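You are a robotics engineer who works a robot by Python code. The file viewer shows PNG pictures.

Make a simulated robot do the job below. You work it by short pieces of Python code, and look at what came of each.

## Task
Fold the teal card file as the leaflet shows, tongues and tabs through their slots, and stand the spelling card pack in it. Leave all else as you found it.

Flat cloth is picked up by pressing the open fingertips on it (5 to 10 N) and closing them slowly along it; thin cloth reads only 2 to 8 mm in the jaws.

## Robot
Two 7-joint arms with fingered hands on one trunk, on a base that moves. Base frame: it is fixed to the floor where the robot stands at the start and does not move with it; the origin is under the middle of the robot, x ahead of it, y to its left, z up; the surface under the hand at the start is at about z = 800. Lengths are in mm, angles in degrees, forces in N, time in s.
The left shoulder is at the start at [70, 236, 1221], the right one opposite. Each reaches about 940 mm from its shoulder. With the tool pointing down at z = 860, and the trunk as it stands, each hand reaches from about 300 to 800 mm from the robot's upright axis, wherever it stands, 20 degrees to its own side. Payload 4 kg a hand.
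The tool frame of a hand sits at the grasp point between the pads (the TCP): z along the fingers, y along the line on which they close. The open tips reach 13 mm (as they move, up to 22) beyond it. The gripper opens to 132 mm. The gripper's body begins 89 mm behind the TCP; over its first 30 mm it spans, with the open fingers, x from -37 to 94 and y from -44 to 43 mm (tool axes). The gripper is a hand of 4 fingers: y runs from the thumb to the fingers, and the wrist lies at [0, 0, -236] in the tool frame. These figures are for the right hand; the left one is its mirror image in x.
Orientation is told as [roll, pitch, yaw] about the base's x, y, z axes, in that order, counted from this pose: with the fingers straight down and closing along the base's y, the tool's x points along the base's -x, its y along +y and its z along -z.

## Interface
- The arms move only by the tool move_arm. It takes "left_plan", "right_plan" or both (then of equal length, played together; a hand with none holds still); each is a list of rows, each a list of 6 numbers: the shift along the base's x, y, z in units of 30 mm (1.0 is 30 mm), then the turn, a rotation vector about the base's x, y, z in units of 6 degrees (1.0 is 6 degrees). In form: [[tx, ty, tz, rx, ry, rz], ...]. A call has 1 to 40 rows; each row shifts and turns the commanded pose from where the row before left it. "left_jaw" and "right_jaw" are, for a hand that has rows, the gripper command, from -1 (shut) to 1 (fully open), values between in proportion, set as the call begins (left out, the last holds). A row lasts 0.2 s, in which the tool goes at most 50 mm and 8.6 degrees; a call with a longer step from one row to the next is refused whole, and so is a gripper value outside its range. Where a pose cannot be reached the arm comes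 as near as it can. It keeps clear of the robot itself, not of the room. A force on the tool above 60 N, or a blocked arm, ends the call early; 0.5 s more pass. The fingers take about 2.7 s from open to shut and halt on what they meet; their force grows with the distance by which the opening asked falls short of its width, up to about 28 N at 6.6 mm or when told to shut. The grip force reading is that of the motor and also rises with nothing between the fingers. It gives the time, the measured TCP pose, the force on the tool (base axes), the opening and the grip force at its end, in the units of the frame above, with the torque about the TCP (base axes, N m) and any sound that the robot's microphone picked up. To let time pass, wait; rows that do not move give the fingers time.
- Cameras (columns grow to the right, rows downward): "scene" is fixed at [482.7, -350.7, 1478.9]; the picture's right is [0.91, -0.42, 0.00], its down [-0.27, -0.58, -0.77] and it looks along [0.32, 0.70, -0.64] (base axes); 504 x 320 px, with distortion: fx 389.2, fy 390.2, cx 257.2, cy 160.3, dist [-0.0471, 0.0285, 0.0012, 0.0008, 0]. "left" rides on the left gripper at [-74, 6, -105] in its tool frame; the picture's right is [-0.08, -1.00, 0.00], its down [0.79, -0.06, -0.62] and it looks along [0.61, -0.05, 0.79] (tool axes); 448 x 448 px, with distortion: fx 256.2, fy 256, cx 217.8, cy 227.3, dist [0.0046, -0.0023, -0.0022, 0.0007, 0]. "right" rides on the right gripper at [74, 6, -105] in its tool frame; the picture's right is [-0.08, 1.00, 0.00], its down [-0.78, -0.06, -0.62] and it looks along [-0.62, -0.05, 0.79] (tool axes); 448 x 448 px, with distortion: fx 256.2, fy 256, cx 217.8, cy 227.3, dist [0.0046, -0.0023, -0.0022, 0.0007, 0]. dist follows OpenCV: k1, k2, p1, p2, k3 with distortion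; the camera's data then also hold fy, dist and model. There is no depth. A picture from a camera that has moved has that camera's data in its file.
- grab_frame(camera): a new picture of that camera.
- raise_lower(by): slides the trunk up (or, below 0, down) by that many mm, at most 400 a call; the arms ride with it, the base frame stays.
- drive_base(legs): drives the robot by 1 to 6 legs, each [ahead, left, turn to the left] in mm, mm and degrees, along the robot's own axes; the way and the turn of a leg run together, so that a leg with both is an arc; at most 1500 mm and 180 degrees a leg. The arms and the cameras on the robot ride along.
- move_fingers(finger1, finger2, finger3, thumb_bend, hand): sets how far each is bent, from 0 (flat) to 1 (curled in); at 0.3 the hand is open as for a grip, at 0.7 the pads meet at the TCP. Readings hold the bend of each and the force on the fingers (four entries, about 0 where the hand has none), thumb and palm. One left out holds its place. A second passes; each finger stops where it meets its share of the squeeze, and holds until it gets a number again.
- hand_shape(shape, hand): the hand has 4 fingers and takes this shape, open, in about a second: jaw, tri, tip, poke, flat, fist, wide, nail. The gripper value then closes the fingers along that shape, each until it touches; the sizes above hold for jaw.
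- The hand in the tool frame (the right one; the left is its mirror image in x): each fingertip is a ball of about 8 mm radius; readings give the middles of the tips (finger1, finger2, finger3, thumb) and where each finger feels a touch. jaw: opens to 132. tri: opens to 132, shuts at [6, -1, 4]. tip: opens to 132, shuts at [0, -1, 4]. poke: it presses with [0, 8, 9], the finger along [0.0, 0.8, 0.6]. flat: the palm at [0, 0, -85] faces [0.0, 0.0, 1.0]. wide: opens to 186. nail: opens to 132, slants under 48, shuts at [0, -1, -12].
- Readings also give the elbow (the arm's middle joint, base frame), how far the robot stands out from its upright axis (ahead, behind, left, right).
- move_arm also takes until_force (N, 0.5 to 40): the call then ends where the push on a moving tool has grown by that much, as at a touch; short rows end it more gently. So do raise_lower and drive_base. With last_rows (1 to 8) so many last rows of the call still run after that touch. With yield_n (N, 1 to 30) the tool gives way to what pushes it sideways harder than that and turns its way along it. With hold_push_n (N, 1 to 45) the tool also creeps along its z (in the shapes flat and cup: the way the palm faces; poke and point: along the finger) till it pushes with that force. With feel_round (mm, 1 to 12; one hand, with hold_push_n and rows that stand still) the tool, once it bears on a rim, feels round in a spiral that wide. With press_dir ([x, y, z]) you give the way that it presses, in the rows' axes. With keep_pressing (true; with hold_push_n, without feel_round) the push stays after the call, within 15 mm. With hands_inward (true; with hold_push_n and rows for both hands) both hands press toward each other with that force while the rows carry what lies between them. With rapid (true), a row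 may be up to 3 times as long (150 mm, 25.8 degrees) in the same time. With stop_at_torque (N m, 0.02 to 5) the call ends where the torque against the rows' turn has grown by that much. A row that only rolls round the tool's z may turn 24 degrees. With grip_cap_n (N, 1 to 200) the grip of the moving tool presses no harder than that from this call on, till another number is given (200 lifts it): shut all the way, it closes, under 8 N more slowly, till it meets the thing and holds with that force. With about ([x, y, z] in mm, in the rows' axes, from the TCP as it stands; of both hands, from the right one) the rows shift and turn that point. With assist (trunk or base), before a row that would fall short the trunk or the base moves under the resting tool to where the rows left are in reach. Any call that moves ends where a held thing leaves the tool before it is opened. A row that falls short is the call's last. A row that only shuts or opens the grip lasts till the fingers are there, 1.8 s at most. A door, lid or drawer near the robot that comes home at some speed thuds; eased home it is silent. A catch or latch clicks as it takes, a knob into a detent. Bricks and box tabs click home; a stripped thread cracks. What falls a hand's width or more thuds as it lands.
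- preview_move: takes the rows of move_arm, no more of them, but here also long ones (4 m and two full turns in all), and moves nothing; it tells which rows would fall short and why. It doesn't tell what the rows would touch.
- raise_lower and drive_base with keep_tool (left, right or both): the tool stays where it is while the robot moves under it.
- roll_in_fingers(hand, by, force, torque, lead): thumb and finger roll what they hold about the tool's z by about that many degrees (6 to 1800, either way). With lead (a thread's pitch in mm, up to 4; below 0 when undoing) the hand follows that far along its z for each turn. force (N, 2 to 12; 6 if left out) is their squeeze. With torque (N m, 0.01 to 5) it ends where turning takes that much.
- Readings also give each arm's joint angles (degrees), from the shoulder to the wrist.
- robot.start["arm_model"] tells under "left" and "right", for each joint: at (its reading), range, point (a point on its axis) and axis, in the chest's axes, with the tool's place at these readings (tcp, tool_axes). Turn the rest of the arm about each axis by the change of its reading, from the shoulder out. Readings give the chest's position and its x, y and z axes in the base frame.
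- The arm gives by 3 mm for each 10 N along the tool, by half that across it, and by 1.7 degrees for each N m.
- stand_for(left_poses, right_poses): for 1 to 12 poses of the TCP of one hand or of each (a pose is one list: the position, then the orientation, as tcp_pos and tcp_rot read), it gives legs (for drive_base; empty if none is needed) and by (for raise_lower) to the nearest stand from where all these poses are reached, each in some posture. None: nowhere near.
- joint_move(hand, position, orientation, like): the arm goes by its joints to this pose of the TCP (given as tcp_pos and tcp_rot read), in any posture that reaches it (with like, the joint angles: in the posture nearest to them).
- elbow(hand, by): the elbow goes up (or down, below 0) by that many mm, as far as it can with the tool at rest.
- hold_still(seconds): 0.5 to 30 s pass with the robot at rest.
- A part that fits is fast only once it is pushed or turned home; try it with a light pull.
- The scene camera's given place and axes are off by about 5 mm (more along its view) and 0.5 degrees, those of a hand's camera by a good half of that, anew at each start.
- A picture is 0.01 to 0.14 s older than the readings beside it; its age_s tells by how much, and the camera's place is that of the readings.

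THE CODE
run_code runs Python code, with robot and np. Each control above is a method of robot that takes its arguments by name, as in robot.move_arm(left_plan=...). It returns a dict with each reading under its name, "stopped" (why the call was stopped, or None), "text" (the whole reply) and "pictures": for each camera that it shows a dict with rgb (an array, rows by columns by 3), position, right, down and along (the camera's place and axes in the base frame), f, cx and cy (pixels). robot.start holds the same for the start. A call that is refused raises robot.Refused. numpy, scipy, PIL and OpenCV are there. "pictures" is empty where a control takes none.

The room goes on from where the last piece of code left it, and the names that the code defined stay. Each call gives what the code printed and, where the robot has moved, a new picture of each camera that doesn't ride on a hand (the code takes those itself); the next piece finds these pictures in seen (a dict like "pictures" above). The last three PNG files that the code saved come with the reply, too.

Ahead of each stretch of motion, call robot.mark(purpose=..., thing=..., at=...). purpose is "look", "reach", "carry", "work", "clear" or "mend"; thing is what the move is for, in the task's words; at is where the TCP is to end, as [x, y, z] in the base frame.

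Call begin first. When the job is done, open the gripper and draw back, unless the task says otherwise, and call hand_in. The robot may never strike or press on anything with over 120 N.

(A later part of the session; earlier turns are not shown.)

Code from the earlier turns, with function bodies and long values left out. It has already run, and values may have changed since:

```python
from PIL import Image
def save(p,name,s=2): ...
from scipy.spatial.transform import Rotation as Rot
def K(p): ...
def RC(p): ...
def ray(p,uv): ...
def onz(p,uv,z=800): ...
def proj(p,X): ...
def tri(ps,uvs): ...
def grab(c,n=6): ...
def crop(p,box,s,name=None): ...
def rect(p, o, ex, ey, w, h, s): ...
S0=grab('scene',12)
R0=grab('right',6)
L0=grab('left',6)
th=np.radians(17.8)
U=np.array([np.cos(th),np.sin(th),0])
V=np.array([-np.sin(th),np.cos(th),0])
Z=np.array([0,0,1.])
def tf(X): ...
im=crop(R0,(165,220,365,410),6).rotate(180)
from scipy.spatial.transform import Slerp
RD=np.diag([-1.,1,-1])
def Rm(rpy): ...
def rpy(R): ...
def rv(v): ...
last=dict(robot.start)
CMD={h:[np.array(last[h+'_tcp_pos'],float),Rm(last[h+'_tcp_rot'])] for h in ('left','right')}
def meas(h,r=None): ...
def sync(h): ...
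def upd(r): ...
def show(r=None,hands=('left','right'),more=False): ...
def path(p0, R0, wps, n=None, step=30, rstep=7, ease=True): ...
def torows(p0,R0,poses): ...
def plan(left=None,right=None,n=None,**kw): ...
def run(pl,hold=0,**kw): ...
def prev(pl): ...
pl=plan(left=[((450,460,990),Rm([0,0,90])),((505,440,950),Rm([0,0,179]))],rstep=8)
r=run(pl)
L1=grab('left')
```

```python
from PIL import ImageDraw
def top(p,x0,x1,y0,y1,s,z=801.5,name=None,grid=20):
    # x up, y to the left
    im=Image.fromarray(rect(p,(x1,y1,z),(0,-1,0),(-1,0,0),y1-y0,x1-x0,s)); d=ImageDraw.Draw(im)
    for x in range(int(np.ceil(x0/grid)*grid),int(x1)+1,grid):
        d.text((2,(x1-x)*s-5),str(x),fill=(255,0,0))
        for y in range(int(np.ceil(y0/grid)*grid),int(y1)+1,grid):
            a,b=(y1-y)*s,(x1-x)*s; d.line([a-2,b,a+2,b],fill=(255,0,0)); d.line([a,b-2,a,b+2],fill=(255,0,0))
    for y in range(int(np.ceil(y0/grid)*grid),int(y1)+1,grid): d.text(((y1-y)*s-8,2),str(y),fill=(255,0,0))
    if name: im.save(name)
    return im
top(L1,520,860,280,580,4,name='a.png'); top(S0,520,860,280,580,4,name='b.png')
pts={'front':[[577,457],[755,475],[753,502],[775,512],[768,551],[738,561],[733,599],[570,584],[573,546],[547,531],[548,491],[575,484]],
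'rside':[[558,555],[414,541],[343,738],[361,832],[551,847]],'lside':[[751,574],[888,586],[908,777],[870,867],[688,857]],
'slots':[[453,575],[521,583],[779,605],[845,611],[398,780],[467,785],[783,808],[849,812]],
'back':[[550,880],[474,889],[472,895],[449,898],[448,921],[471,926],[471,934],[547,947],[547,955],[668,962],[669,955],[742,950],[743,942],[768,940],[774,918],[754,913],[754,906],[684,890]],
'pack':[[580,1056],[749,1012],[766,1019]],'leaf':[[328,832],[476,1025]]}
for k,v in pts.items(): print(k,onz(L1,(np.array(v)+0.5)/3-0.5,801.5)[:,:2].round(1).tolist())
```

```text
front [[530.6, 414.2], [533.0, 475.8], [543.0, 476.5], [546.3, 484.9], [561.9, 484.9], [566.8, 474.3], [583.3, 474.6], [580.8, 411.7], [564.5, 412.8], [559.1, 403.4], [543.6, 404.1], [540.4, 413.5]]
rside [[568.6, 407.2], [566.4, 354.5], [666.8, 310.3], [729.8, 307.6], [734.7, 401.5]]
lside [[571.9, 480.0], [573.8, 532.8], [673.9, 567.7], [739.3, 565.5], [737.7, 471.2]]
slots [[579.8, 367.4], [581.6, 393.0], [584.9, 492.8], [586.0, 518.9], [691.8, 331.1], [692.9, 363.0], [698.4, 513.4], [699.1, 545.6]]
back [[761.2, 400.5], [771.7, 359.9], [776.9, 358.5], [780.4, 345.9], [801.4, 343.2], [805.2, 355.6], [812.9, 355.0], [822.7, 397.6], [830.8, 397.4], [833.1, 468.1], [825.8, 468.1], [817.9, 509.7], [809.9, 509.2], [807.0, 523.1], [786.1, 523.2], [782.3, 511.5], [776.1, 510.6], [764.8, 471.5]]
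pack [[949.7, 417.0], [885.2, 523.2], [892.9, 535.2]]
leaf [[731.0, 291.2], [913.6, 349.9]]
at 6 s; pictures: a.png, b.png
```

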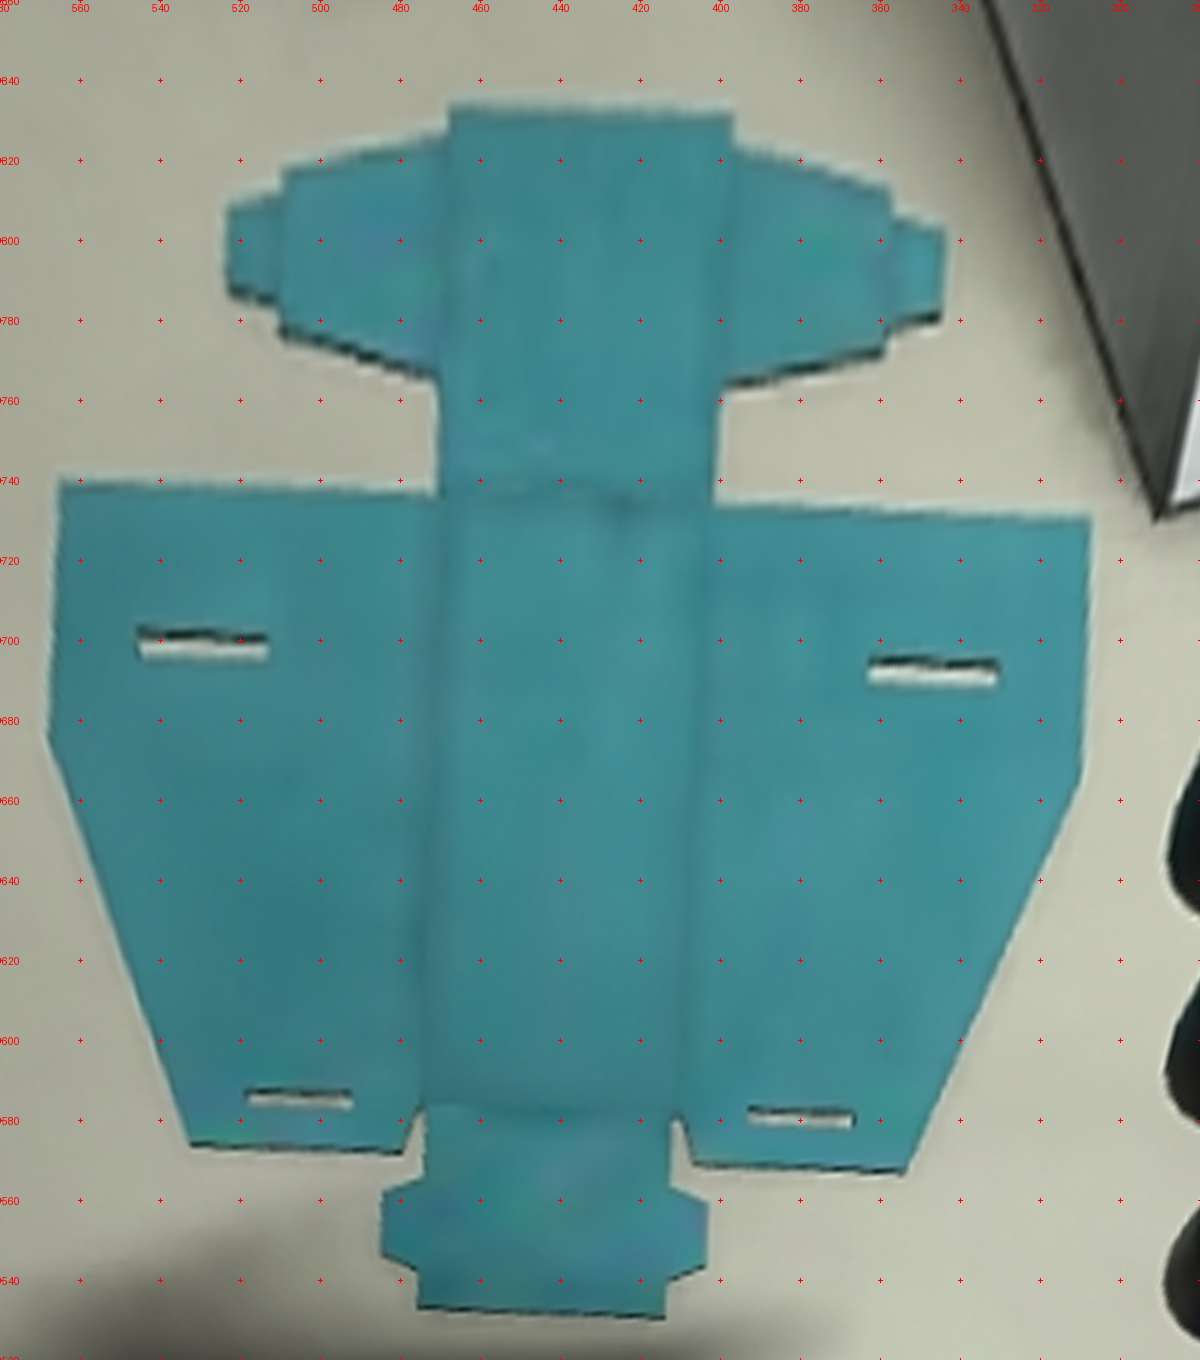

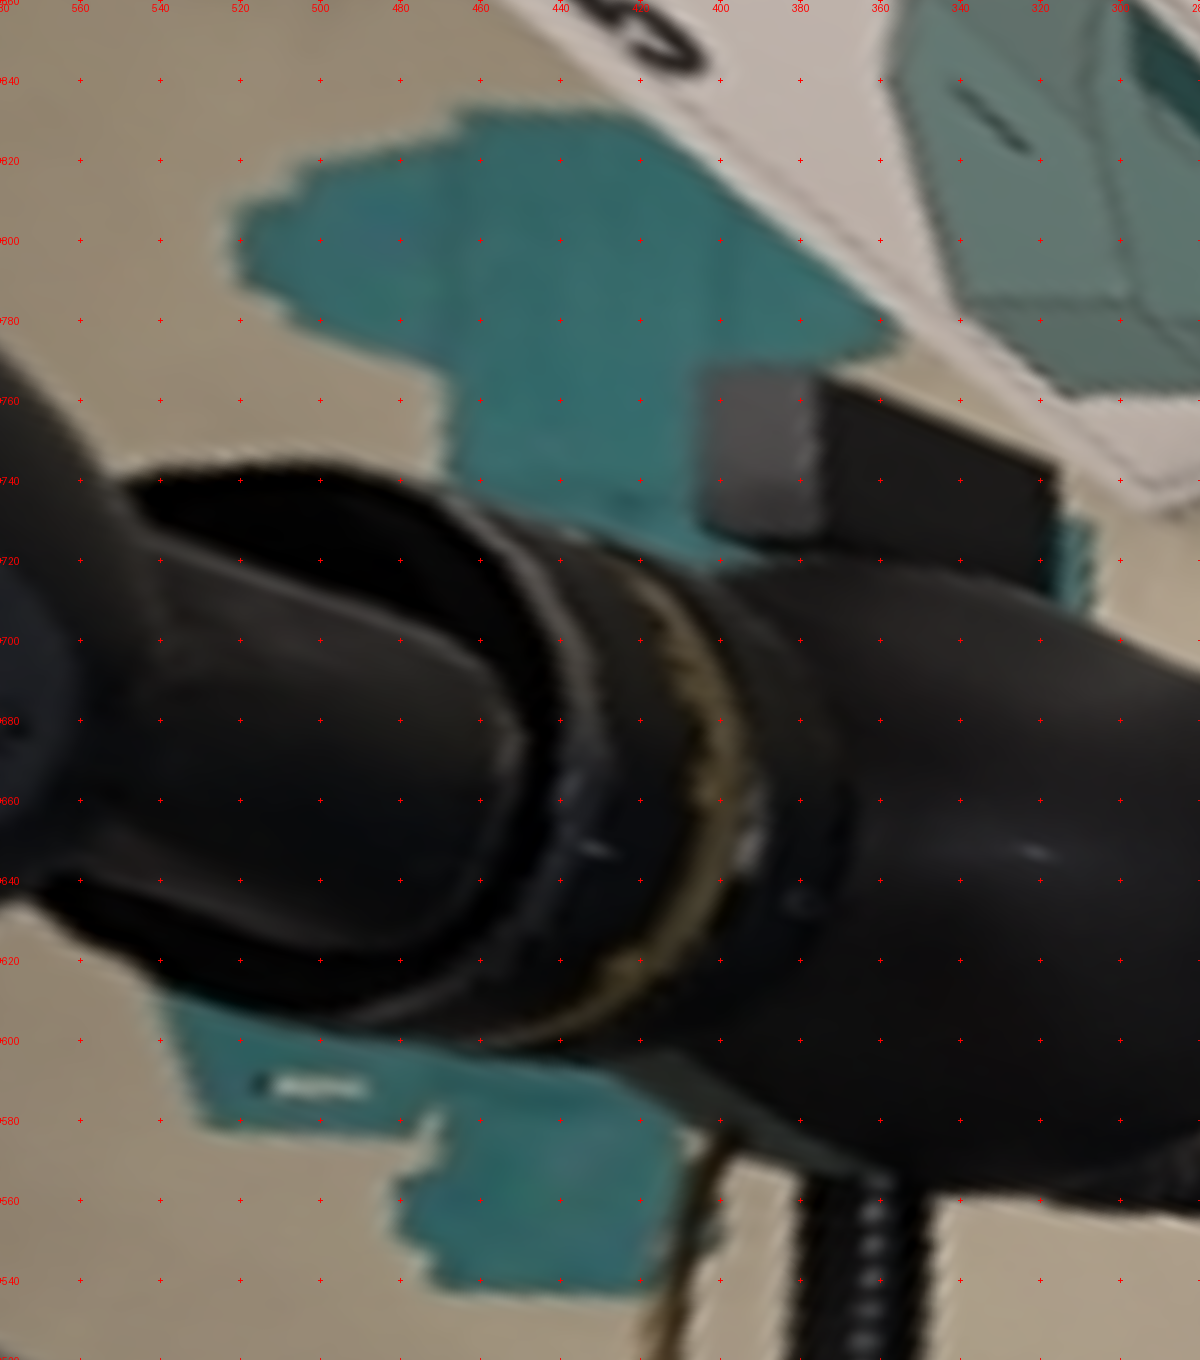

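```python
def onplane(p,uv,X0,n):
    d=ray(p,uv); o=np.array(p['position']); t=((np.array(X0)-o)@n)/(d@n); return o+d*t[:,None]
print('leaflet top left',tf(onplane(S0,[[862/3,237/3]],51*V,V)),'top right',tf(onplane(S0,[[1409/3,510/3]],-364*V,V)))
print('pack base',tf(onz(L1,(np.array(pts['pack'])+0.5)/3-0.5,800)))
def W(u,v,z): return u*U+v*V+z*Z
def T(X): X=np.array(X,float); return np.array([X@U,X@V,X[2]])
robot.mark(purpose='reach',thing='teal card file blank',at=[503,438,952])
r=upd(robot.drive_base(legs=[[169,16,26]],keep_tool='left')); sync('left'); sync('right'); show(r,more=True)
print(r['robot x, y, heading'],r['stands out'])
L2=grab('left'); R2=grab('right'); save(L2,'a.png'); save(R2,'b.png')
```

```text
leaflet top left [[ 930.5   51.  1064.5]] top right [[ 937.1 -364.  1059. ]]
pack base [[1034.6  105.7  800. ]
 [1005.5  227.2  800. ]
 [1016.5  236.3  800. ]]
t 10.6 stopped: None
left [504.6 441.7 950.9] [  0.   -0.4 179.6] F [0.4 0.2 0.5] w 131.8 ff [0.0, 0.0, 0.0, 0.0, 0.0, 0.1] elbow [ 271.2  558.8 1391.9] v449 err [0. 0. 0.]
   tips [[-22.9, 73.4, 4.9], [0.3, 74.6, 4.2], [23.3, 74.0, 3.9], [-0.2, -75.4, 4.3]] bend [0.3, 0.3, 0.3, 0.3] q [-51.9, 147.0, 47.3, 117.3, -58.8, 19.2, 51.0]
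right [ 664.4  304.5 1026.3] [-0.1  0.1 26.2] F [-0.2 -0.3 -0.2] w 131.8 ff [0.0, 0.1, 0.0, 0.1, 0.1, 0.0] elbow [ 620.3   15.3 1349.4] v-175 err [0. 0. 0.]
   tips [[22.4, 74.0, 5.7], [0.3, 74.3, 5.2], [-23.2, 73.7, 4.8], [0.4, -74.8, 4.0]] bend [0.3, 0.3, 0.3, 0.3] q [113.1, 5.2, -103.9, 77.6, -83.8, 24.8, 70.9]
[162.8, 54.0, 26.0] [609.0, 288.0, 487.0, 308.0]
at 11 s; pictures: scene, a.png, b.png
```

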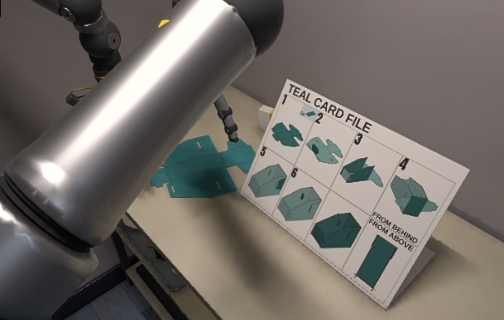

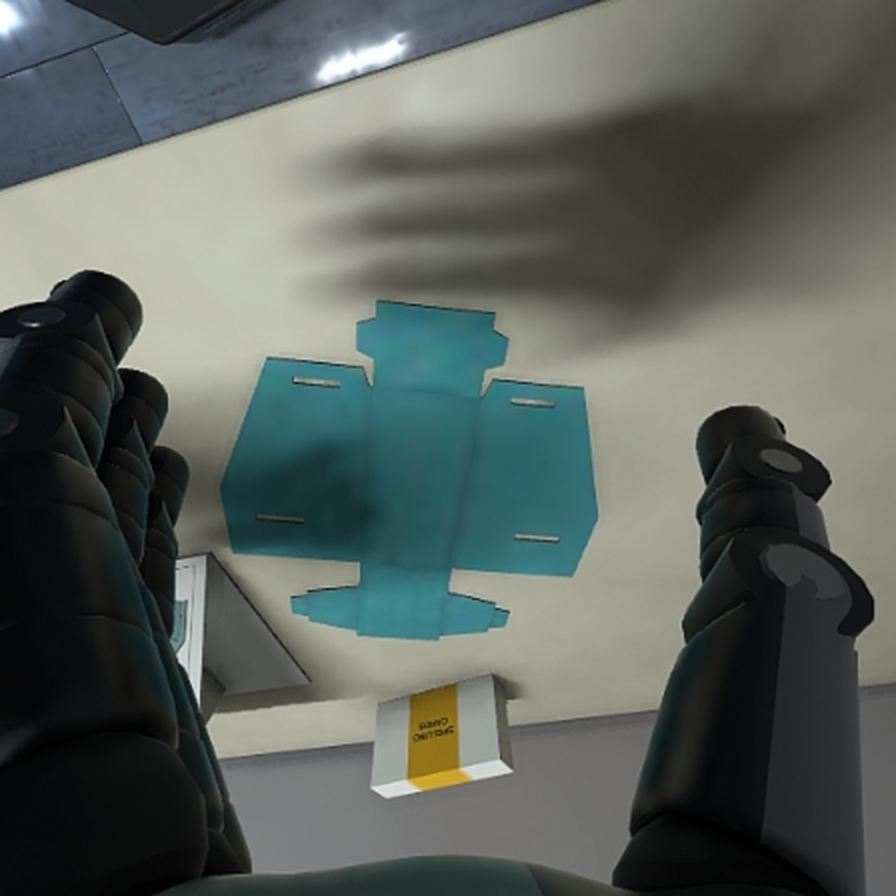

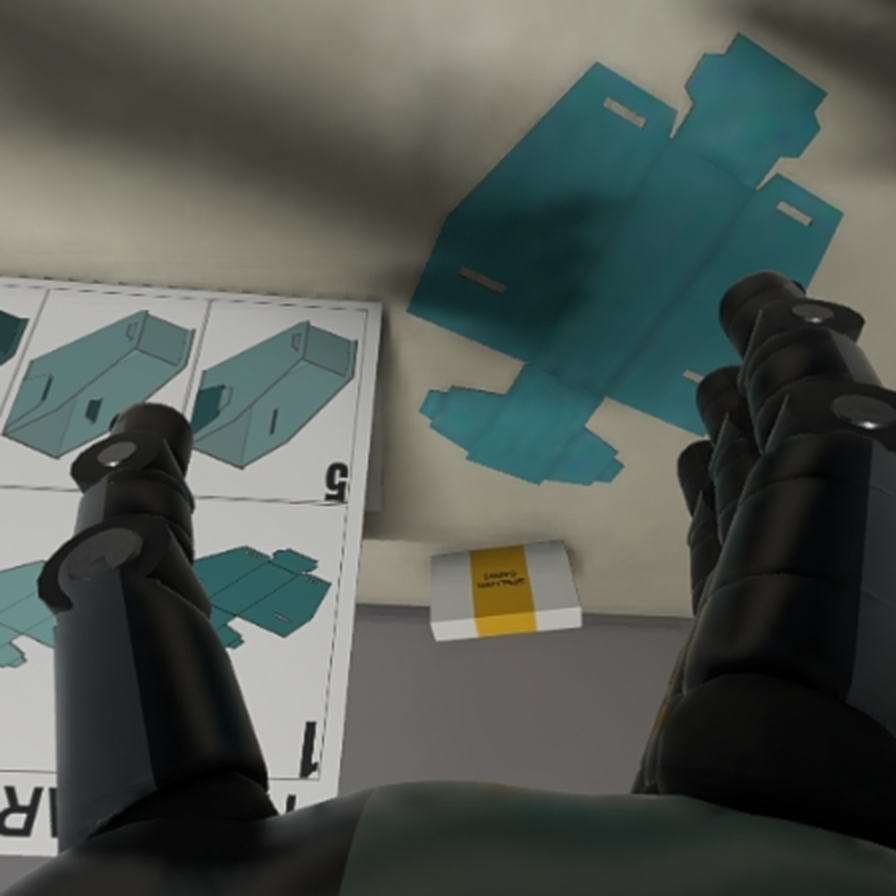

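```python
top(R2,520,860,280,580,4,name='a.png')
crop(R2,(0,130,200,340),6).rotate(180).save('b.png')
pr={'fR':([738,33],[577,457]),'fL':([826,94],[755,475]),'sRf':([597,62],[414,541]),'sRb':([408,311],[361,832]),'sLf':([843,213],[888,586]),'bR':([468,459],[547,955]),'tabR':([419,410],[448,921]),'packTL':([582,626],[781,1161]),'packTR':([436,641],[590,1198]),'packBR':([431,557],[580,1056]),'packBL':([563,541],[749,1012]),'packTfL':([580,606],[759,1139]),'packTfR':([432,622],[568,1183])}
for k,(a,b) in pr.items():
    X,e=tri([R2,L1],[(np.array(a)+.5)/2-.5,(np.array(b)+.5)/3-.5]); print(k,X,T(X),e)
```

```text
fR [532.7 414.4 797.4] [633.9 231.7 797.4] [array([-0.1, -0.7]), array([0.5, 0.5])]
fL [535.3 476.7 796.1] [655.4 290.3 796.1] [array([ 0. , -0.1]), array([0.1, 0. ])]
sRf [568.5 354.5 799.1] [649.6 163.7 799.1] [array([-0.3, -1.2]), array([0.8, 0.7])]
sRb [727.  309.5 804.5] [786.9  72.5 804.5] [array([-0.3, -0.5]), array([0.4, 0.4])]
sLf [576.  534.1 796.6] [711.7 332.4 796.6] [array([0.3, 0.5]), array([-0.4, -0.4])]
bR [827.  398.  804.2] [909.1 126.1 804.2] [array([-0.1, -0.2]), array([0.2, 0.2])]
tabR [797.7 344.3 804.2] [864.8  84.  804.2] [array([-0.1, -0.1]), array([0.1, 0.1])]
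packTL [905.8 536.4 877.9] [1026.5  233.8  877.9] [array([0.4, 0.6]), array([-0.4, -0.6])]
packTR [973.1 429.1 877.6] [1057.7  111.1  877.6] [array([0.1, 0.2]), array([-0.1, -0.2])]
packBR [956.8 416.9 798.1] [1038.5  104.4  798.1] [array([-0., -0.]), array([0.1, 0.1])]
packBL [887.1 523.4 800.3] [1004.6  227.2  800.3] [array([0.1, 0.1]), array([-0. , -0.1])]
packTfL [884.  521.2 875.7] [1001.   226.   875.7] [array([0.2, 0.3]), array([-0.2, -0.3])]
packTfR [947.7 415.5 878.1] [1029.4  105.9  878.1] [array([0.2, 0.4]), array([-0.2, -0.4])]
at 11 s; pictures: a.png, b.png
```

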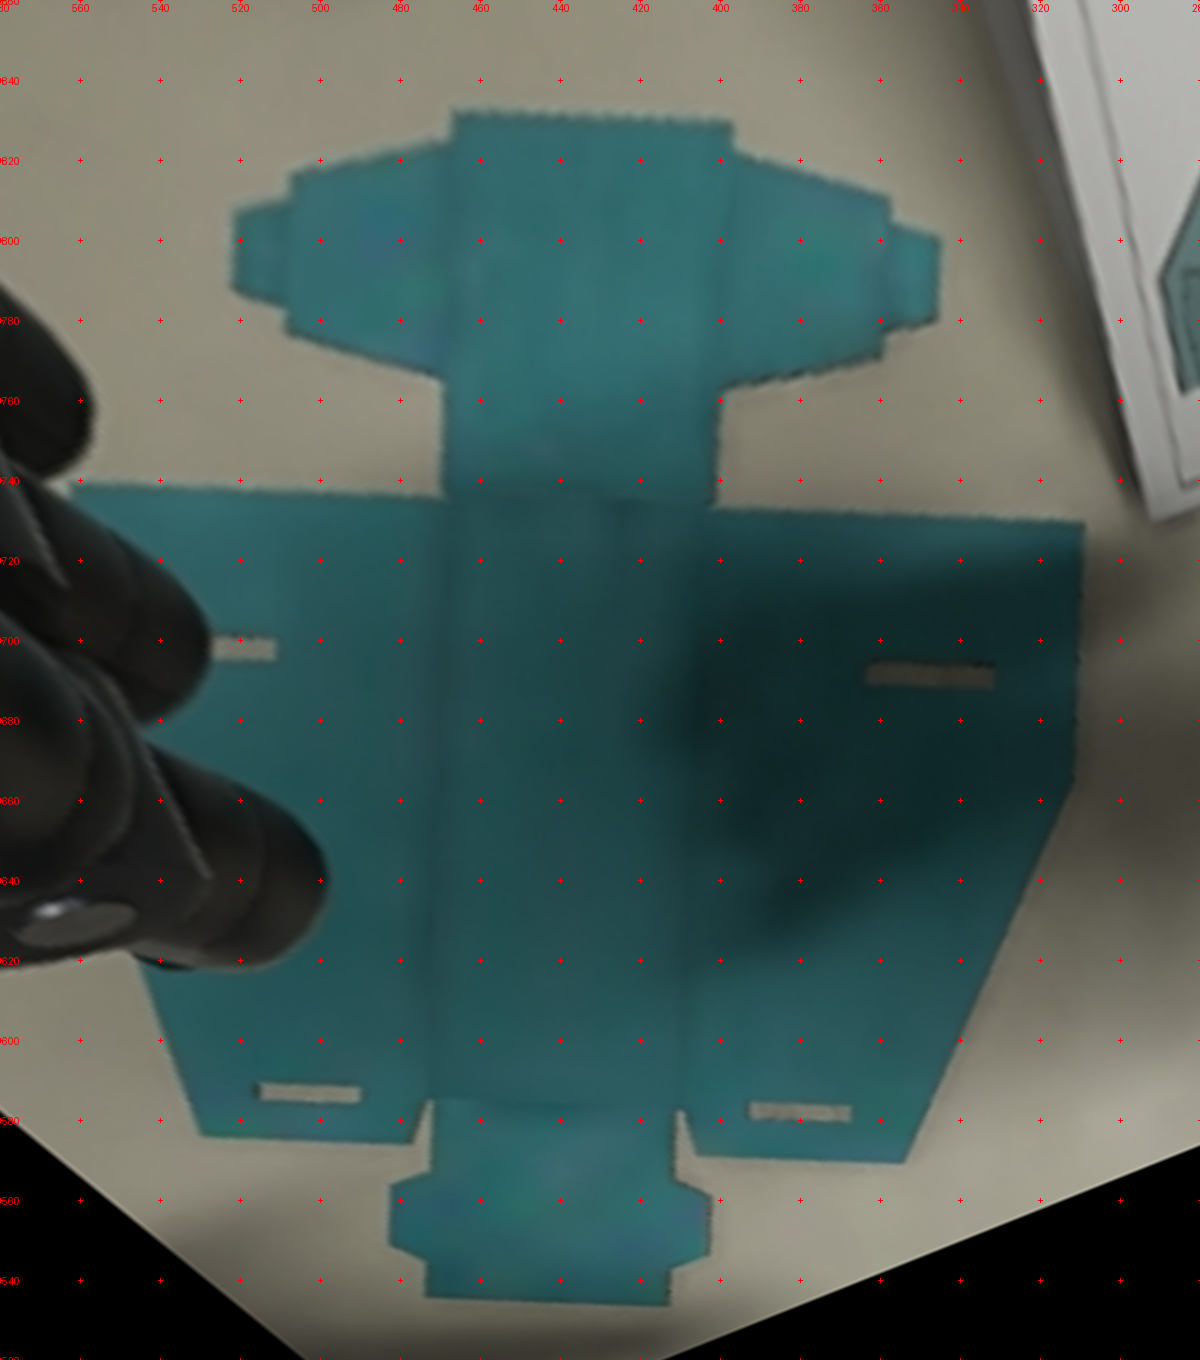

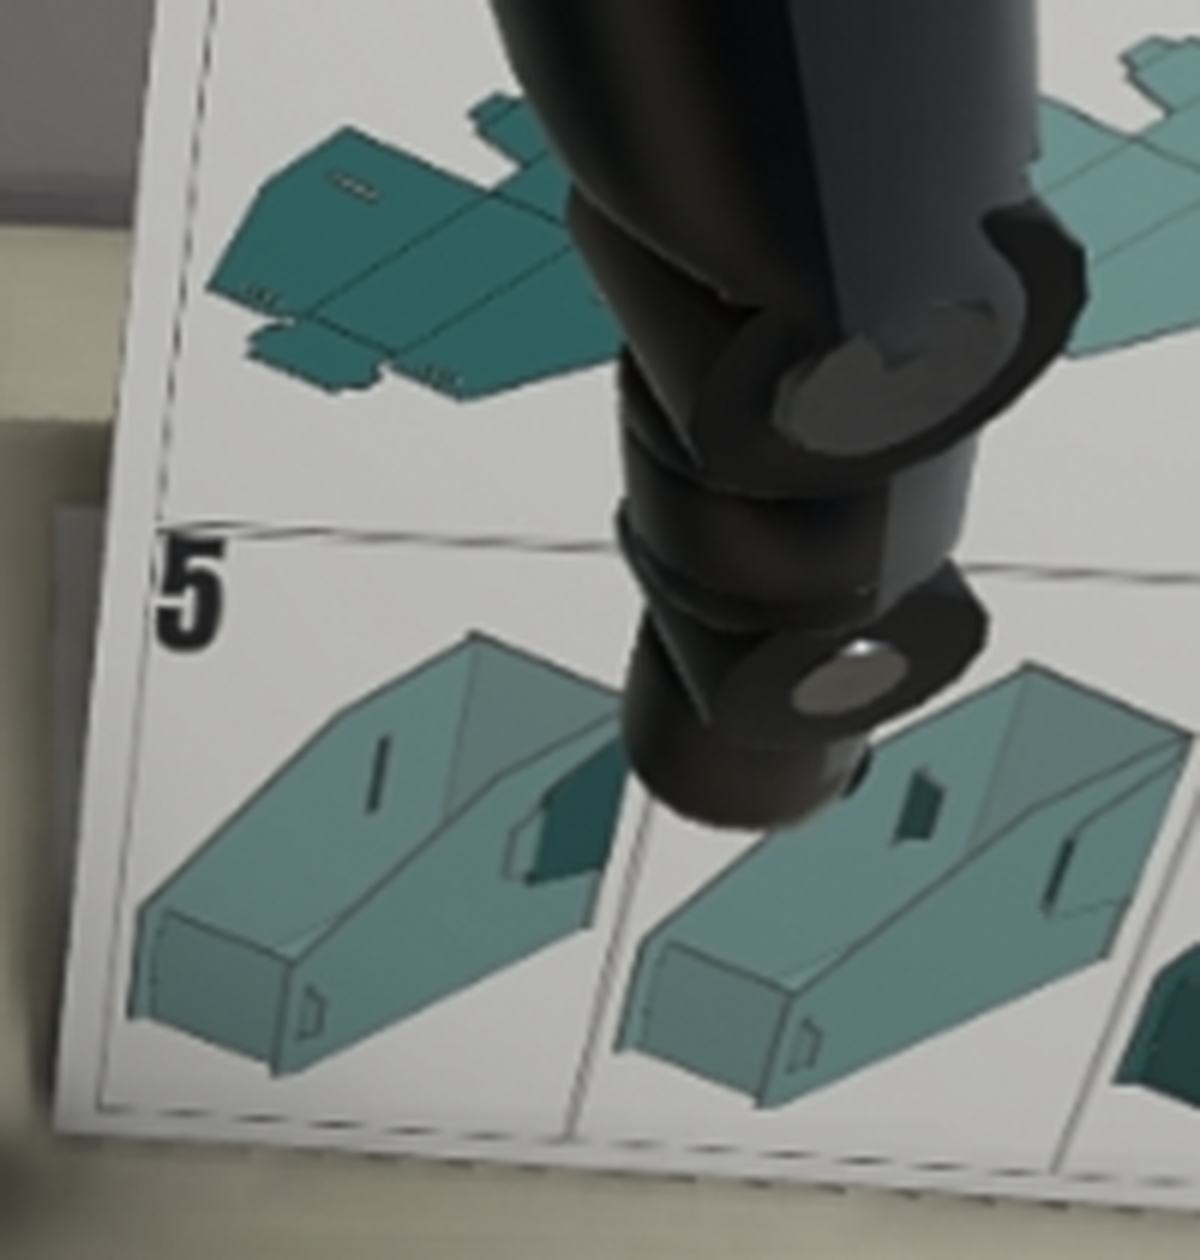

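```python
TH=1.8
def mir(P): return [(a,-b) for a,b in P]
HB=31.5; LB=151.
PAN={'base':[(0,-HB),(LB,-HB),(LB,HB),(0,HB)],
'front':[(0,30.5),(-17.5,30.5),(-21.5,40),(-36.5,40),(-39.7,30.5),(-49,30.5),(-49,-30.5),(-39.7,-30.5),(-36.5,-40),(-21.5,-40),(-17.5,-30.5),(0,-30.5)],
'sL':[(0,HB),(-10.8,35.5),(-10.8,88),(86,127),(LB,127),(LB,HB)],
'back':[(LB,34),(180.5,35),(247.5,35),(247.5,-35),(180.5,-35),(LB,-34)],
'wL':[(180.5,35),(190.5,75),(230.5,75),(239.5,35)],
'tL':[(197,75),(200.5,88.3),(220.5,88.3),(224,75)],
'fsL':[(-1.2,48.5),(3.2,48.5),(3.2,74.5),(-1.2,74.5)],'rsL':[(108.3,73),(114.7,73),(114.7,106),(108.3,106)]}
for k in ['s','w','t','fs','rs']: PAN[k+'R']=mir(PAN[k+'L'])
ST=dict(x=583.6,y=441.3,yaw=-2.2,front=0,sL=0,sR=0,back=0,wL=0,wR=0,tL=0,tR=0)
ZT=800.
def BR(st=None): st=st or ST; return rv([0,0,st['yaw']])
def B(a,b,h,st=None): st=st or ST; return np.array([st['x'],st['y'],ZT])+BR(st)@np.array([a,b,h],float)
def Binv(X,st=None): st=st or ST; return (np.array(X,float)-np.array([st['x'],st['y'],ZT]))@BR(st)
def hinge(P,o,ax,ang): return (P-o)@rv(np.array(ax,float)*ang).T+o
def panel(k,P,st=None,h=TH/2):
    st=st or ST; P=np.array(P,float)
    if P.shape[1]==2: P=np.c_[P,np.full(len(P),h)]
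    s=1 if k[-1]=='L' else -1; S=k[-1]; hz=TH/2
    if k=='front': P=hinge(P,np.array([0,0,hz]),(0,1,0),st['front'])
    elif k[:-1] in('s','fs','rs'): P=hinge(P,np.array([0,s*HB,hz]),(s,0,0),st['s'+S])
    elif k!='base':
        if k[0]=='t': P=hinge(P,np.array([0,s*75,hz]),(s,0,0),st['t'+S])
        if k[0] in 'tw': P=hinge(P,np.array([0,s*35,hz]),(s,0,0),st['w'+S])
        P=hinge(P,np.array([LB,0,hz]),(0,-1,0),st['back'])
    return P@BR(st).T+np.array([st['x'],st['y'],ZT])
def overlay(p,name=None,st=None,s=3,box=None,extra=None,keys=None,gain=1.0):
    box=box or (0,0,p['rgb'].shape[1],p['rgb'].shape[0])
    q=dict(p); q['rgb']=(255*(p['rgb']/255.)**(1/gain)).astype(np.uint8)
    im=crop(q,box,s); d=ImageDraw.Draw(im)
    def px(X): return (proj(p,X)+.5-np.array(box[:2]))*s-.5
    for k in (keys if keys is not None else PAN):
        X=panel(k,PAN[k],st)
        for i in range(len(X)):
            Y=np.linspace(X[i],X[(i+1)%len(X)],6)
            if ((Y-p['position'])@p['along']).min()>15: d.line([tuple(u) for u in px(Y)],fill=(255,60,60),width=1)
    for X in (extra if extra is not None else []):
        u=px(X)[0]; d.ellipse([u[0]-3,u[1]-3,u[0]+3,u[1]+3],outline=(255,255,0))
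    if name: im.save(name)
    return im
c0=B(75.5,0,0); c1=W(692,200,800); y0=-2.2; y1=17.8-97
def dragpose(t):
    ft=1-(1-t)**1.7; fr=t**1.4
    return c0+(c1-c0)*ft, y0+(y1-y0)*fr
for t in np.linspace(0,1,11):
    c,y=dragpose(t); st=dict(ST); st['yaw']=y; o=c-rv([0,0,y])@np.array([75.5,0,0]); st['x'],st['y']=o[:2]
    X=np.vstack([np.linspace(Q[i-1],Q[i],8) for k in PAN for Q in [panel(k,PAN[k],st)] for i in range(len(Q))]); u=X@U; v=X@V
    print(round(t,1),'leaf clr %.0f'%np.hypot(np.maximum(785-u,0),np.maximum(v-54,0)).min(),'umin %.0f'%u.min())
ST1=st
RH=rv(BR(ST1)[:,1]*35)@Rm([0,0,ST1['yaw']+180])
print(RH.T@BR(ST1),rpy(RH))
ph=B(130,0,TH+8,ST1)-RH@np.array([23,8,5.]); print(ph,T(ph))
pre=ph+np.array([0,0,70])-BR(ST1)[:,0]*70
pl=plan(left=[(W(700,260,915),Rm([0,0,125])),(c0+[0,0,45],Rm([0,0,88])),(c0+[0,0,26],Rm([0,0,87.8]))],right=[(W(690,20,990),rv(U*12)@Rm([0,0,55])),(pre,RH)],rstep=7.5)
prev(pl)
dr=[(dragpose(t)[0]+[0,0,20],Rm([0,0,dragpose(t)[1]+90])) for t in np.linspace(0,1,16)[1:]]
print(len(pl['left']))
prev({'left':pl['left']+dr})
overlay(L2,'a.png',s=2)
```

```text
0.0 leaf clr 17 umin 634
0.1 leaf clr 20 umin 624
0.2 leaf clr 11 umin 615
0.3 leaf clr 0 umin 609
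0.4 leaf clr 0 umin 598
0.5 leaf clr 0 umin 590
0.6 leaf clr 0 umin 586
0.7 leaf clr 0 umin 586
0.8 leaf clr 4 umin 576
0.9 leaf clr 5 umin 567
1.0 leaf clr 22 umin 557
[[ 0.8  0.  -0.6]
 [ 0.  -1.  -0. ]
 [-0.6 -0.  -0.8]] [  0.  -35.  100.8]
[612.8 365.6 827.1] [695.2 160.8 827.1]
left hand would fall short: row 6, 7, 8, 9, 10, 11, 12, 13, 14 (row 6: joint 1, 2 at its end (1 is at the shoulder); short by 13.0 mm and 7.0 degrees; another posture of the arm reaches the last pose; with assist the robot looks for a place from which the rows are in reach)
left fingertips at the last pose, as now bent (base frame): [[586.0, 464.0, 821.0], [585.0, 441.0, 821.0], [584.0, 418.0, 821.0], [735.0, 436.0, 822.0]]
right fingertips at the last pose, as now bent (base frame): [[530.0, 404.0, 880.0], [526.0, 423.0, 893.0], [522.0, 441.0, 906.0], [672.0, 450.0, 894.0]]
15
left hand would fall short: row 6, 7, 8, 9, 10, 11, 12, 13, 14 (row 6: joint 1, 2 at its end (1 is at the shoulder); short by 13.0 mm and 7.0 degrees; the last pose is in reach with the trunk moved by -50.0 mm; with assist the robot looks for a place from which the rows are in reach)
left fingertips at the last pose, as now bent (base frame): [[607.0, 479.0, 815.0], [584.0, 475.0, 815.0], [561.0, 471.0, 815.0], [612.0, 328.0, 816.0]]
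at 11 s; pictures: scene, a.png
```

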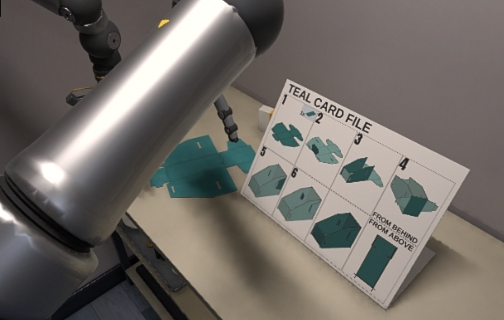

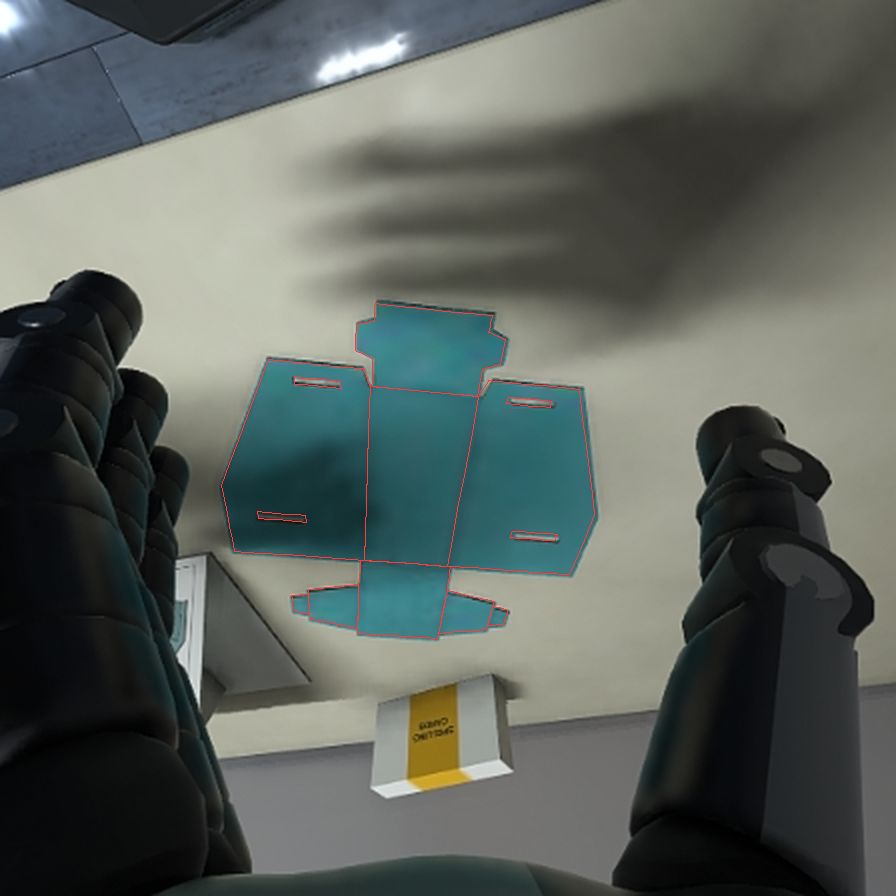

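```python
from scipy.optimize import least_squares
AM=robot.start['arm_model']
def chest(r=None):
    r=r or last; return np.array(r['chest position'],float),np.array(r['chest axes'],float).T
def fk(h,q,ch=None):
    m=AM[h]; cp,cR=ch or chest(); R=np.eye(3); t=np.zeros(3); pts=[]
    for i in range(7):
        p=np.array(m['point'][i]); a=np.array(m['axis'][i]); pts.append(R@p+t)
        Ri=rv(a/np.linalg.norm(a)*(q[i]-m['at'][i])); t=R@(p-Ri@p)+t; R=R@Ri
    return cR@(R@np.array(m['tcp'])+t)+cp, cR@R@np.array(m['tool_axes']).T, np.array(pts)@cR.T+cp
for h in('left','right'):
    p,R,P_=fk(h,last[h+'_joint angles']); print(p,rpy(R),P_[3],last[h+'_elbow'])
def ik(h,p,R,q0,ch=None,w=0.02):
    rg=np.array(AM[h]['range']); q0=np.clip(np.array(q0,float),rg[:,0]+1e-3,rg[:,1]-1e-3); mid=rg.mean(1); half=(rg[:,1]-rg[:,0])/2
    def f(q):
        a,b,_=fk(h,q,ch); return np.r_[a-p,3*np.degrees(Rot.from_matrix(b@R.T).as_rotvec()),w*(q-q0),2*((q-mid)/half)**5]
    s=least_squares(f,q0,bounds=(rg[:,0],rg[:,1])); return s.x,np.linalg.norm(s.fun[:6])
def chest_at(u,v,hd,z=1220): return W(u,v,z),rv([0,0,17.8+hd])
ch=chest_at(210,-90,14)
for nm,p,R in [('drag0',c0+[0,0,60],Rm([0,0,88])),('drag1',W(690,230,820),Rm([0,0,11])),('front',W(700,330,800),Rm([0,0,11])),('far',W(815,190,800),Rm([0,0,101])),('near',W(590,220,800),Rm([0,0,101]))]:
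    q,e=ik('left',p,R,[70,30,-70,90,-50,20,-50],ch); print(nm,q,round(e,1),T(fk('left',q,ch)[2][3]))
for nm,p,R in [('hold',ph,RH),('vert',W(690,160,860),Rm([0,0,101]))]:
    q,e=ik('right',p,R,last['right_joint angles'],ch); print(nm,q,round(e,1),T(fk('right',q,ch)[2][3]))
```

```text
[502.9 438.9 953.9] [ -0.2  -0.2 179.6] [ 274.2  560.2 1392.2] [271.2, 558.8, 1391.9]
[ 661.4  302.1 1029. ] [ 0.  -0.1 26.3] [ 622.3   16.1 1350.5] [620.3, 15.3, 1349.4]
drag0 [  99.2   21.5 -117.    75.7  -69.1   14.2  -69. ] 0.0 [ 514.7  330.7 1261.5]
drag1 [  97.3   31.8 -118.    92.9  -65.6    5.2 -140.2] 0.0 [ 479.1  381.8 1246.9]
front [  96.1   37.4 -122.    82.3  -62.6    8.7 -155.2] 0.0 [ 455.4  407.1 1236.7]
far [  89.1    7.9 -116.7   49.9  -68.3   16.4  -65.4] 0.0 [ 550.2  256.  1202.2]
near [  91.3   43.1 -112.8  113.2  -69.3   -7.3  -42.3] 0.0 [ 430.8  428.4 1216.4]
hold [  86.2   14.9 -110.4   94.2  -34.    -9.9    5.3] 0.0 [ 678.1 -280.8 1187.3]
vert [  99.6  -16.4 -117.8   62.9  -66.4   22.    12.4] 0.1 [ 615.  -105.5 1261.3]
at 11 s; pictures: none, as the robot has not moved
```

```python
qa=np.array(last['left_joint angles']); qb,e=ik('left',c0+[0,0,90],Rm([0,0,88]),[99,21,-117,76,-69,14,-69],ch)
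for t in np.linspace(0,1,11):
    p,R,P_=fk('left',qa+(qb-qa)*t,ch); print(round(t,1),'tcp',T(p),'z',R[:,2],'elbow',T(P_[3]),'wrist',T(P_[5]))
from scipy.interpolate import CubicSpline
cs=CubicSpline([0,0.3,0.65,1],[[762,217.1,0],[733,232,-14],[703,232,-50],[692,205,-77]])
def dragpose(t):
    u,v,y=cs(t); return W(u,v,800),-2.2+y
for t in np.linspace(0,1,11):
    c,y=dragpose(t); st=dict(ST); st['yaw']=y; o=c-rv([0,0,y])@np.array([75.5,0,0]); st['x'],st['y']=o[:2]
    X=np.vstack([np.linspace(Q[i-1],Q[i],8) for k in PAN for Q in [panel(k,PAN[k],st)] for i in range(len(Q))]); u=X@U; v=X@V
    print(round(t,1),'leaf clr %.0f'%np.hypot(np.maximum(785-u,0),np.maximum(v-54,0)).min(),'umin %.0f'%u.min())
ST1=st
```

```text
0.0 tcp [620.1 211.3 954.9] z [-0.  0. -1.] elbow [ 420.9  377.7 1392.8] wrist [ 619.9  209.9 1191.3]
0.1 tcp [ 619.1  363.1 1001.3] z [ 0.1  0.1 -1. ] elbow [ 326.9  423.5 1411.1] wrist [ 594.3  348.5 1235.9]
0.2 tcp [ 576.   468.3 1012.7] z [ 0.2  0.1 -1. ] elbow [ 239.   457.6 1388.3] wrist [ 533.5  460.4 1245.1]
0.3 tcp [533.6 514.  978.1] z [ 0.3  0.  -1. ] elbow [ 177.5  480.8 1331.1] wrist [ 475.2  531.1 1206.5]
0.4 tcp [523.9 500.  916.2] z [ 0.4 -0.1 -0.9] elbow [ 156.7  494.  1255.8] wrist [ 452.8  554.9 1134.9]
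0.5 tcp [552.  437.8 857.5] z [ 0.4 -0.3 -0.9] elbow [ 180.3  497.1 1183.5] wrist [ 478.6  533.9 1060.6]
0.6 tcp [600.1 347.9 822.9] z [ 0.4 -0.4 -0.8] elbow [ 241.3  489.3 1134.1] wrist [ 540.7  477.4 1011.6]
0.7 tcp [645.8 257.3 813.6] z [ 0.3 -0.5 -0.8] elbow [ 323.7  469.3 1121.1] wrist [614.5 400.3 999.3]
0.8 tcp [680.9 194.  819.9] z [ 0.2 -0.5 -0.8] elbow [ 407.6  435.7 1148.2] wrist [ 679.2  320.8 1019.4]
0.9 tcp [715.  178.7 839.5] z [ 0.1 -0.3 -0.9] elbow [ 474.4  388.2 1209.3] wrist [ 727.3  256.1 1062.5]
1.0 tcp [761.5 215.9 890. ] z [ 0. -0. -1.] elbow [ 511.   327.5 1291.2] wrist [ 761.4  215.9 1126.4]
0.0 leaf clr 18 umin 635
0.1 leaf clr 25 umin 626
0.2 leaf clr 31 umin 618
0.3 leaf clr 24 umin 612
0.4 leaf clr 19 umin 600
0.5 leaf clr 21 umin 592
0.6 leaf clr 24 umin 590
0.7 leaf clr 20 umin 580
0.8 leaf clr 22 umin 570
0.9 leaf clr 17 umin 563
1.0 leaf clr 22 umin 557
at 11 s; pictures: none, as the robot has not moved
```

```python
for tgt,yw in [(W(620,215,960),120),(W(600,180,980),120),(W(570,200,980),130)]:
    qb,e=ik('left',tgt,Rm([0,0,yw]),[99,31,-117,110,-69,14,-30],ch); print(qb,e)
    for t in np.linspace(0,1,9):
        p,R,P_=fk('left',qa+(qb-qa)*t,ch); print(round(t,1),'tcp',T(p),'z',R[:,2],'elbow',T(P_[3]),'wrist',T(P_[5]))
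```

```text
[ 121.1   38.2 -121.8  116.2  -69.2   16.8  -17.5] 0.009303653387908672
0.0 tcp [620.1 211.3 954.9] z [-0.  0. -1.] elbow [ 420.9  377.7 1392.8] wrist [ 619.9  209.9 1191.3]
0.1 tcp [ 597.1  373.6 1013.2] z [ 0.1  0.1 -1. ] elbow [ 303.6  423.7 1422.4] wrist [ 571.6  352.7 1247.3]
0.2 tcp [ 540.6  454.2 1019.6] z [ 0.2  0.1 -1. ] elbow [ 200.1  456.9 1389.9] wrist [ 495.9  448.6 1251.7]
0.4 tcp [515.1 450.5 979.4] z [ 0.3 -0.1 -1. ] elbow [ 145.3  480.4 1314.5] wrist [ 451.3  486.  1204.3]
0.5 tcp [538.  381.6 937.7] z [ 0.4 -0.3 -0.9] elbow [ 155.3  495.3 1233.1] wrist [ 466.   466.9 1146. ]
0.6 tcp [578.3 281.5 923.7] z [ 0.4 -0.4 -0.8] elbow [ 220.1  499.2 1184. ] wrist [ 521.1  404.3 1117.4]
0.8 tcp [602.  194.6 929. ] z [ 0.3 -0.5 -0.8] elbow [ 309.6  487.5 1191.3] wrist [ 576.7  321.4 1126.9]
0.9 tcp [608.8 164.6 936. ] z [ 0.1 -0.3 -0.9] elbow [ 386.   455.8 1255.9] wrist [ 608.7  248.9 1156.9]
1.0 tcp [620. 215. 960.] z [ 0. -0. -1.] elbow [ 419.3  402.  1357.7] wrist [ 619.9  214.9 1196.4]
[ 124.3   35.8 -119.7  121.7  -68.6   19.1   -9.5] 0.009838307409333632
0.0 tcp [620.1 211.3 954.9] z [-0.  0. -1.] elbow [ 420.9  377.7 1392.8] wrist [ 619.9  209.9 1191.3]
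0.1 tcp [ 595.5  368.5 1014.5] z [ 0.1  0.1 -1. ] elbow [ 301.3  424.4 1422.5] wrist [ 569.4  349.9 1248.7]
0.2 tcp [ 541.6  441.2 1021.8] z [ 0.2  0.1 -1. ] elbow [ 197.1  457.9 1387.8] wrist [ 494.4  441.2 1253.4]
0.4 tcp [521.6 429.1 986.2] z [ 0.3 -0.1 -0.9] elbow [ 144.5  481.5 1310. ] wrist [ 453.5  473.1 1208.3]
0.5 tcp [547.4 352.6 953.9] z [ 0.4 -0.3 -0.9] elbow [ 159.2  496.1 1228.4] wrist [ 471.7  448.3 1156.4]
0.6 tcp [583.6 247.  950. ] z [ 0.4 -0.5 -0.8] elbow [ 229.1  498.9 1183.1] wrist [ 525.8  380.1 1136.7]
0.8 tcp [597.4 157.4 959.8] z [ 0.3 -0.5 -0.8] elbow [ 320.9  484.7 1197.6] wrist [ 574.6  292.1 1152.7]
0.9 tcp [594.4 127.6 963.8] z [ 0.1 -0.4 -0.9] elbow [ 394.9  448.7 1270.2] wrist [ 596.8  215.9 1183.1]
1.0 tcp [600. 180. 980.] z [ 0. -0. -1.] elbow [ 420.7  389.2 1377. ] wrist [ 599.9  179.9 1216.4]
[ 126.2   41.5 -120.6  127.5  -69.7   18.     0.2] 0.01624949739259041
0.0 tcp [620.1 211.3 954.9] z [-0.  0. -1.] elbow [ 420.9  377.7 1392.8] wrist [ 619.9  209.9 1191.3]
0.1 tcp [ 592.6  366.7 1014.8] z [ 0.1  0.1 -1. ] elbow [ 302.7  421.6 1425.7] wrist [ 568.1  345.2 1248.9]
0.2 tcp [ 535.9  438.7 1024.4] z [ 0.2  0.1 -1. ] elbow [ 197.6  453.6 1395.5] wrist [ 492.4  433.2 1256.6]
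0.4 tcp [511.4 428.2 991.2] z [ 0.3 -0.1 -1. ] elbow [ 141.   477.2 1322. ] wrist [ 448.   464.5 1216. ]
0.5 tcp [531.4 356.1 959.1] z [ 0.4 -0.3 -0.9] elbow [ 148.9  493.6 1242.3] wrist [ 459.4  442.5 1167. ]
0.6 tcp [563.3 256.9 953. ] z [ 0.4 -0.4 -0.8] elbow [ 211.1  500.1 1195.4] wrist [ 506.   380.2 1146.4]
0.8 tcp [575.3 173.8 960.7] z [ 0.3 -0.5 -0.8] elbow [ 296.7  491.7 1205.1] wrist [ 549.6  300.  1159. ]
0.9 tcp [570.4 148.  964.6] z [ 0.1 -0.3 -0.9] elbow [ 367.6  463.2 1271.6] wrist [ 569.2  231.2 1185.9]
1.0 tcp [570. 200. 980.] z [-0. -0. -1.] elbow [ 393.4  412.1 1373.6] wrist [ 569.9  199.9 1216.4]
at 11 s; pictures: none, as the robot has not moved
```

```python
robot.mark(purpose='reach',thing='teal card file blank',at=[round(x) for x in W(748,47,1026)])
r=upd(robot.drive_base(legs=[[16,-96,5.8]])); sync('left'); sync('right'); show(r)
print(r['robot x, y, heading'],T(np.r_[r['robot x, y, heading'][:2],0]))
RH=rv(BR(ST1)[:,1]*35)@Rm([0,0,ST1['yaw']+180])
ph=B(130,0,TH+8,ST1)-RH@np.array([23,8,5.])
pre=W(660,20,915)
pl=plan(right=[(pre,RH)],rstep=7.5)
prev(pl)
```

```text
t 12.3 stopped: None
left [524.9 395.7 950.8] [   0.1   -0.4 -174.6] F [ 1.1  0.3 -0.1] w 131.8 ff [0.1, 0.0, 0.1, 0.0, 0.0, 0.1] elbow [ 285.4  492.8 1391.8] v382 err [0. 0. 0.]
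right [ 699.  275. 1026.] [-0.2  0.1 32. ] F [ 0.9 -0.5 -0.4] w 131.8 ff [0.0, 0.0, 0.0, 0.0, 0.0, 0.0] elbow [ 682.9  -14.2 1351.2] v-222 err [0. 0. 0.]
[227.2, -24.5, 31.9] [208.8 -92.8   0. ]
every row is in reach
right fingertips at the last pose, as now bent (base frame): [[551.0, 191.0, 899.0], [548.0, 210.0, 912.0], [544.0, 228.0, 925.0], [694.0, 237.0, 912.0]]
at 12 s; pictures: scene
```

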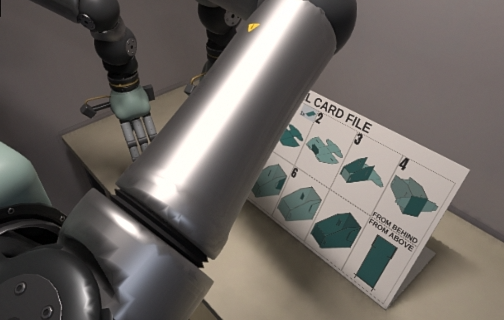

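```python
robot.mark(purpose='reach',thing='teal card file blank',at=[round(x) for x in pre])
r=run(pl); show(r,['right'],more=True)
qa=np.array(last['left_joint angles'])
tgt=W(625,215,955)
qb,e=ik('left',tgt,Rm([0,0,120]),[110,35,-120,110,-69,14,-30]); print(qb,e)
robot.mark(purpose='reach',thing='teal card file blank',at=[round(x) for x in tgt])
try:
    r=upd(robot.joint_move(hand='left',position=[float(x) for x in tgt],orientation=[0,0,120],like=[float(x) for x in qb])); sync('left'); show(r,more=True)
except robot.Refused as ex: print('refused',ex)
L3=grab('left'); R3=grab('right'); overlay(L3,'a.png',s=2); overlay(R3,'b.png',s=2)
```

```text
t 15.9 stopped: None
right [620.5 221.1 915.1] [  0.2 -35.1 100.8] F [-0.6 -0.2 -0.2] w 131.8 ff [0.1, 0.0, 0.1, 0.0, 0.0, 0.1] elbow [ 754.6 -203.3 1267.6] v-424 err [-1.8  0.3  0.1]
   tips [[22.4, 74.0, 5.7], [0.3, 74.3, 5.2], [-23.2, 73.7, 4.8], [0.4, -74.8, 4.0]] bend [0.3, 0.3, 0.3, 0.3] q [102.0, 39.5, -114.5, 125.4, -36.5, -10.0, 10.9]
  | right joints allow a turn about the tool's z of: [160.0, -190.0]
[ 120.6   37.1 -122.1  115.2  -68.4   16.5  -17.7] 0.00869425607404592
refused it found no way there; nothing moved
at 16 s; pictures: scene, a.png, b.png
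```

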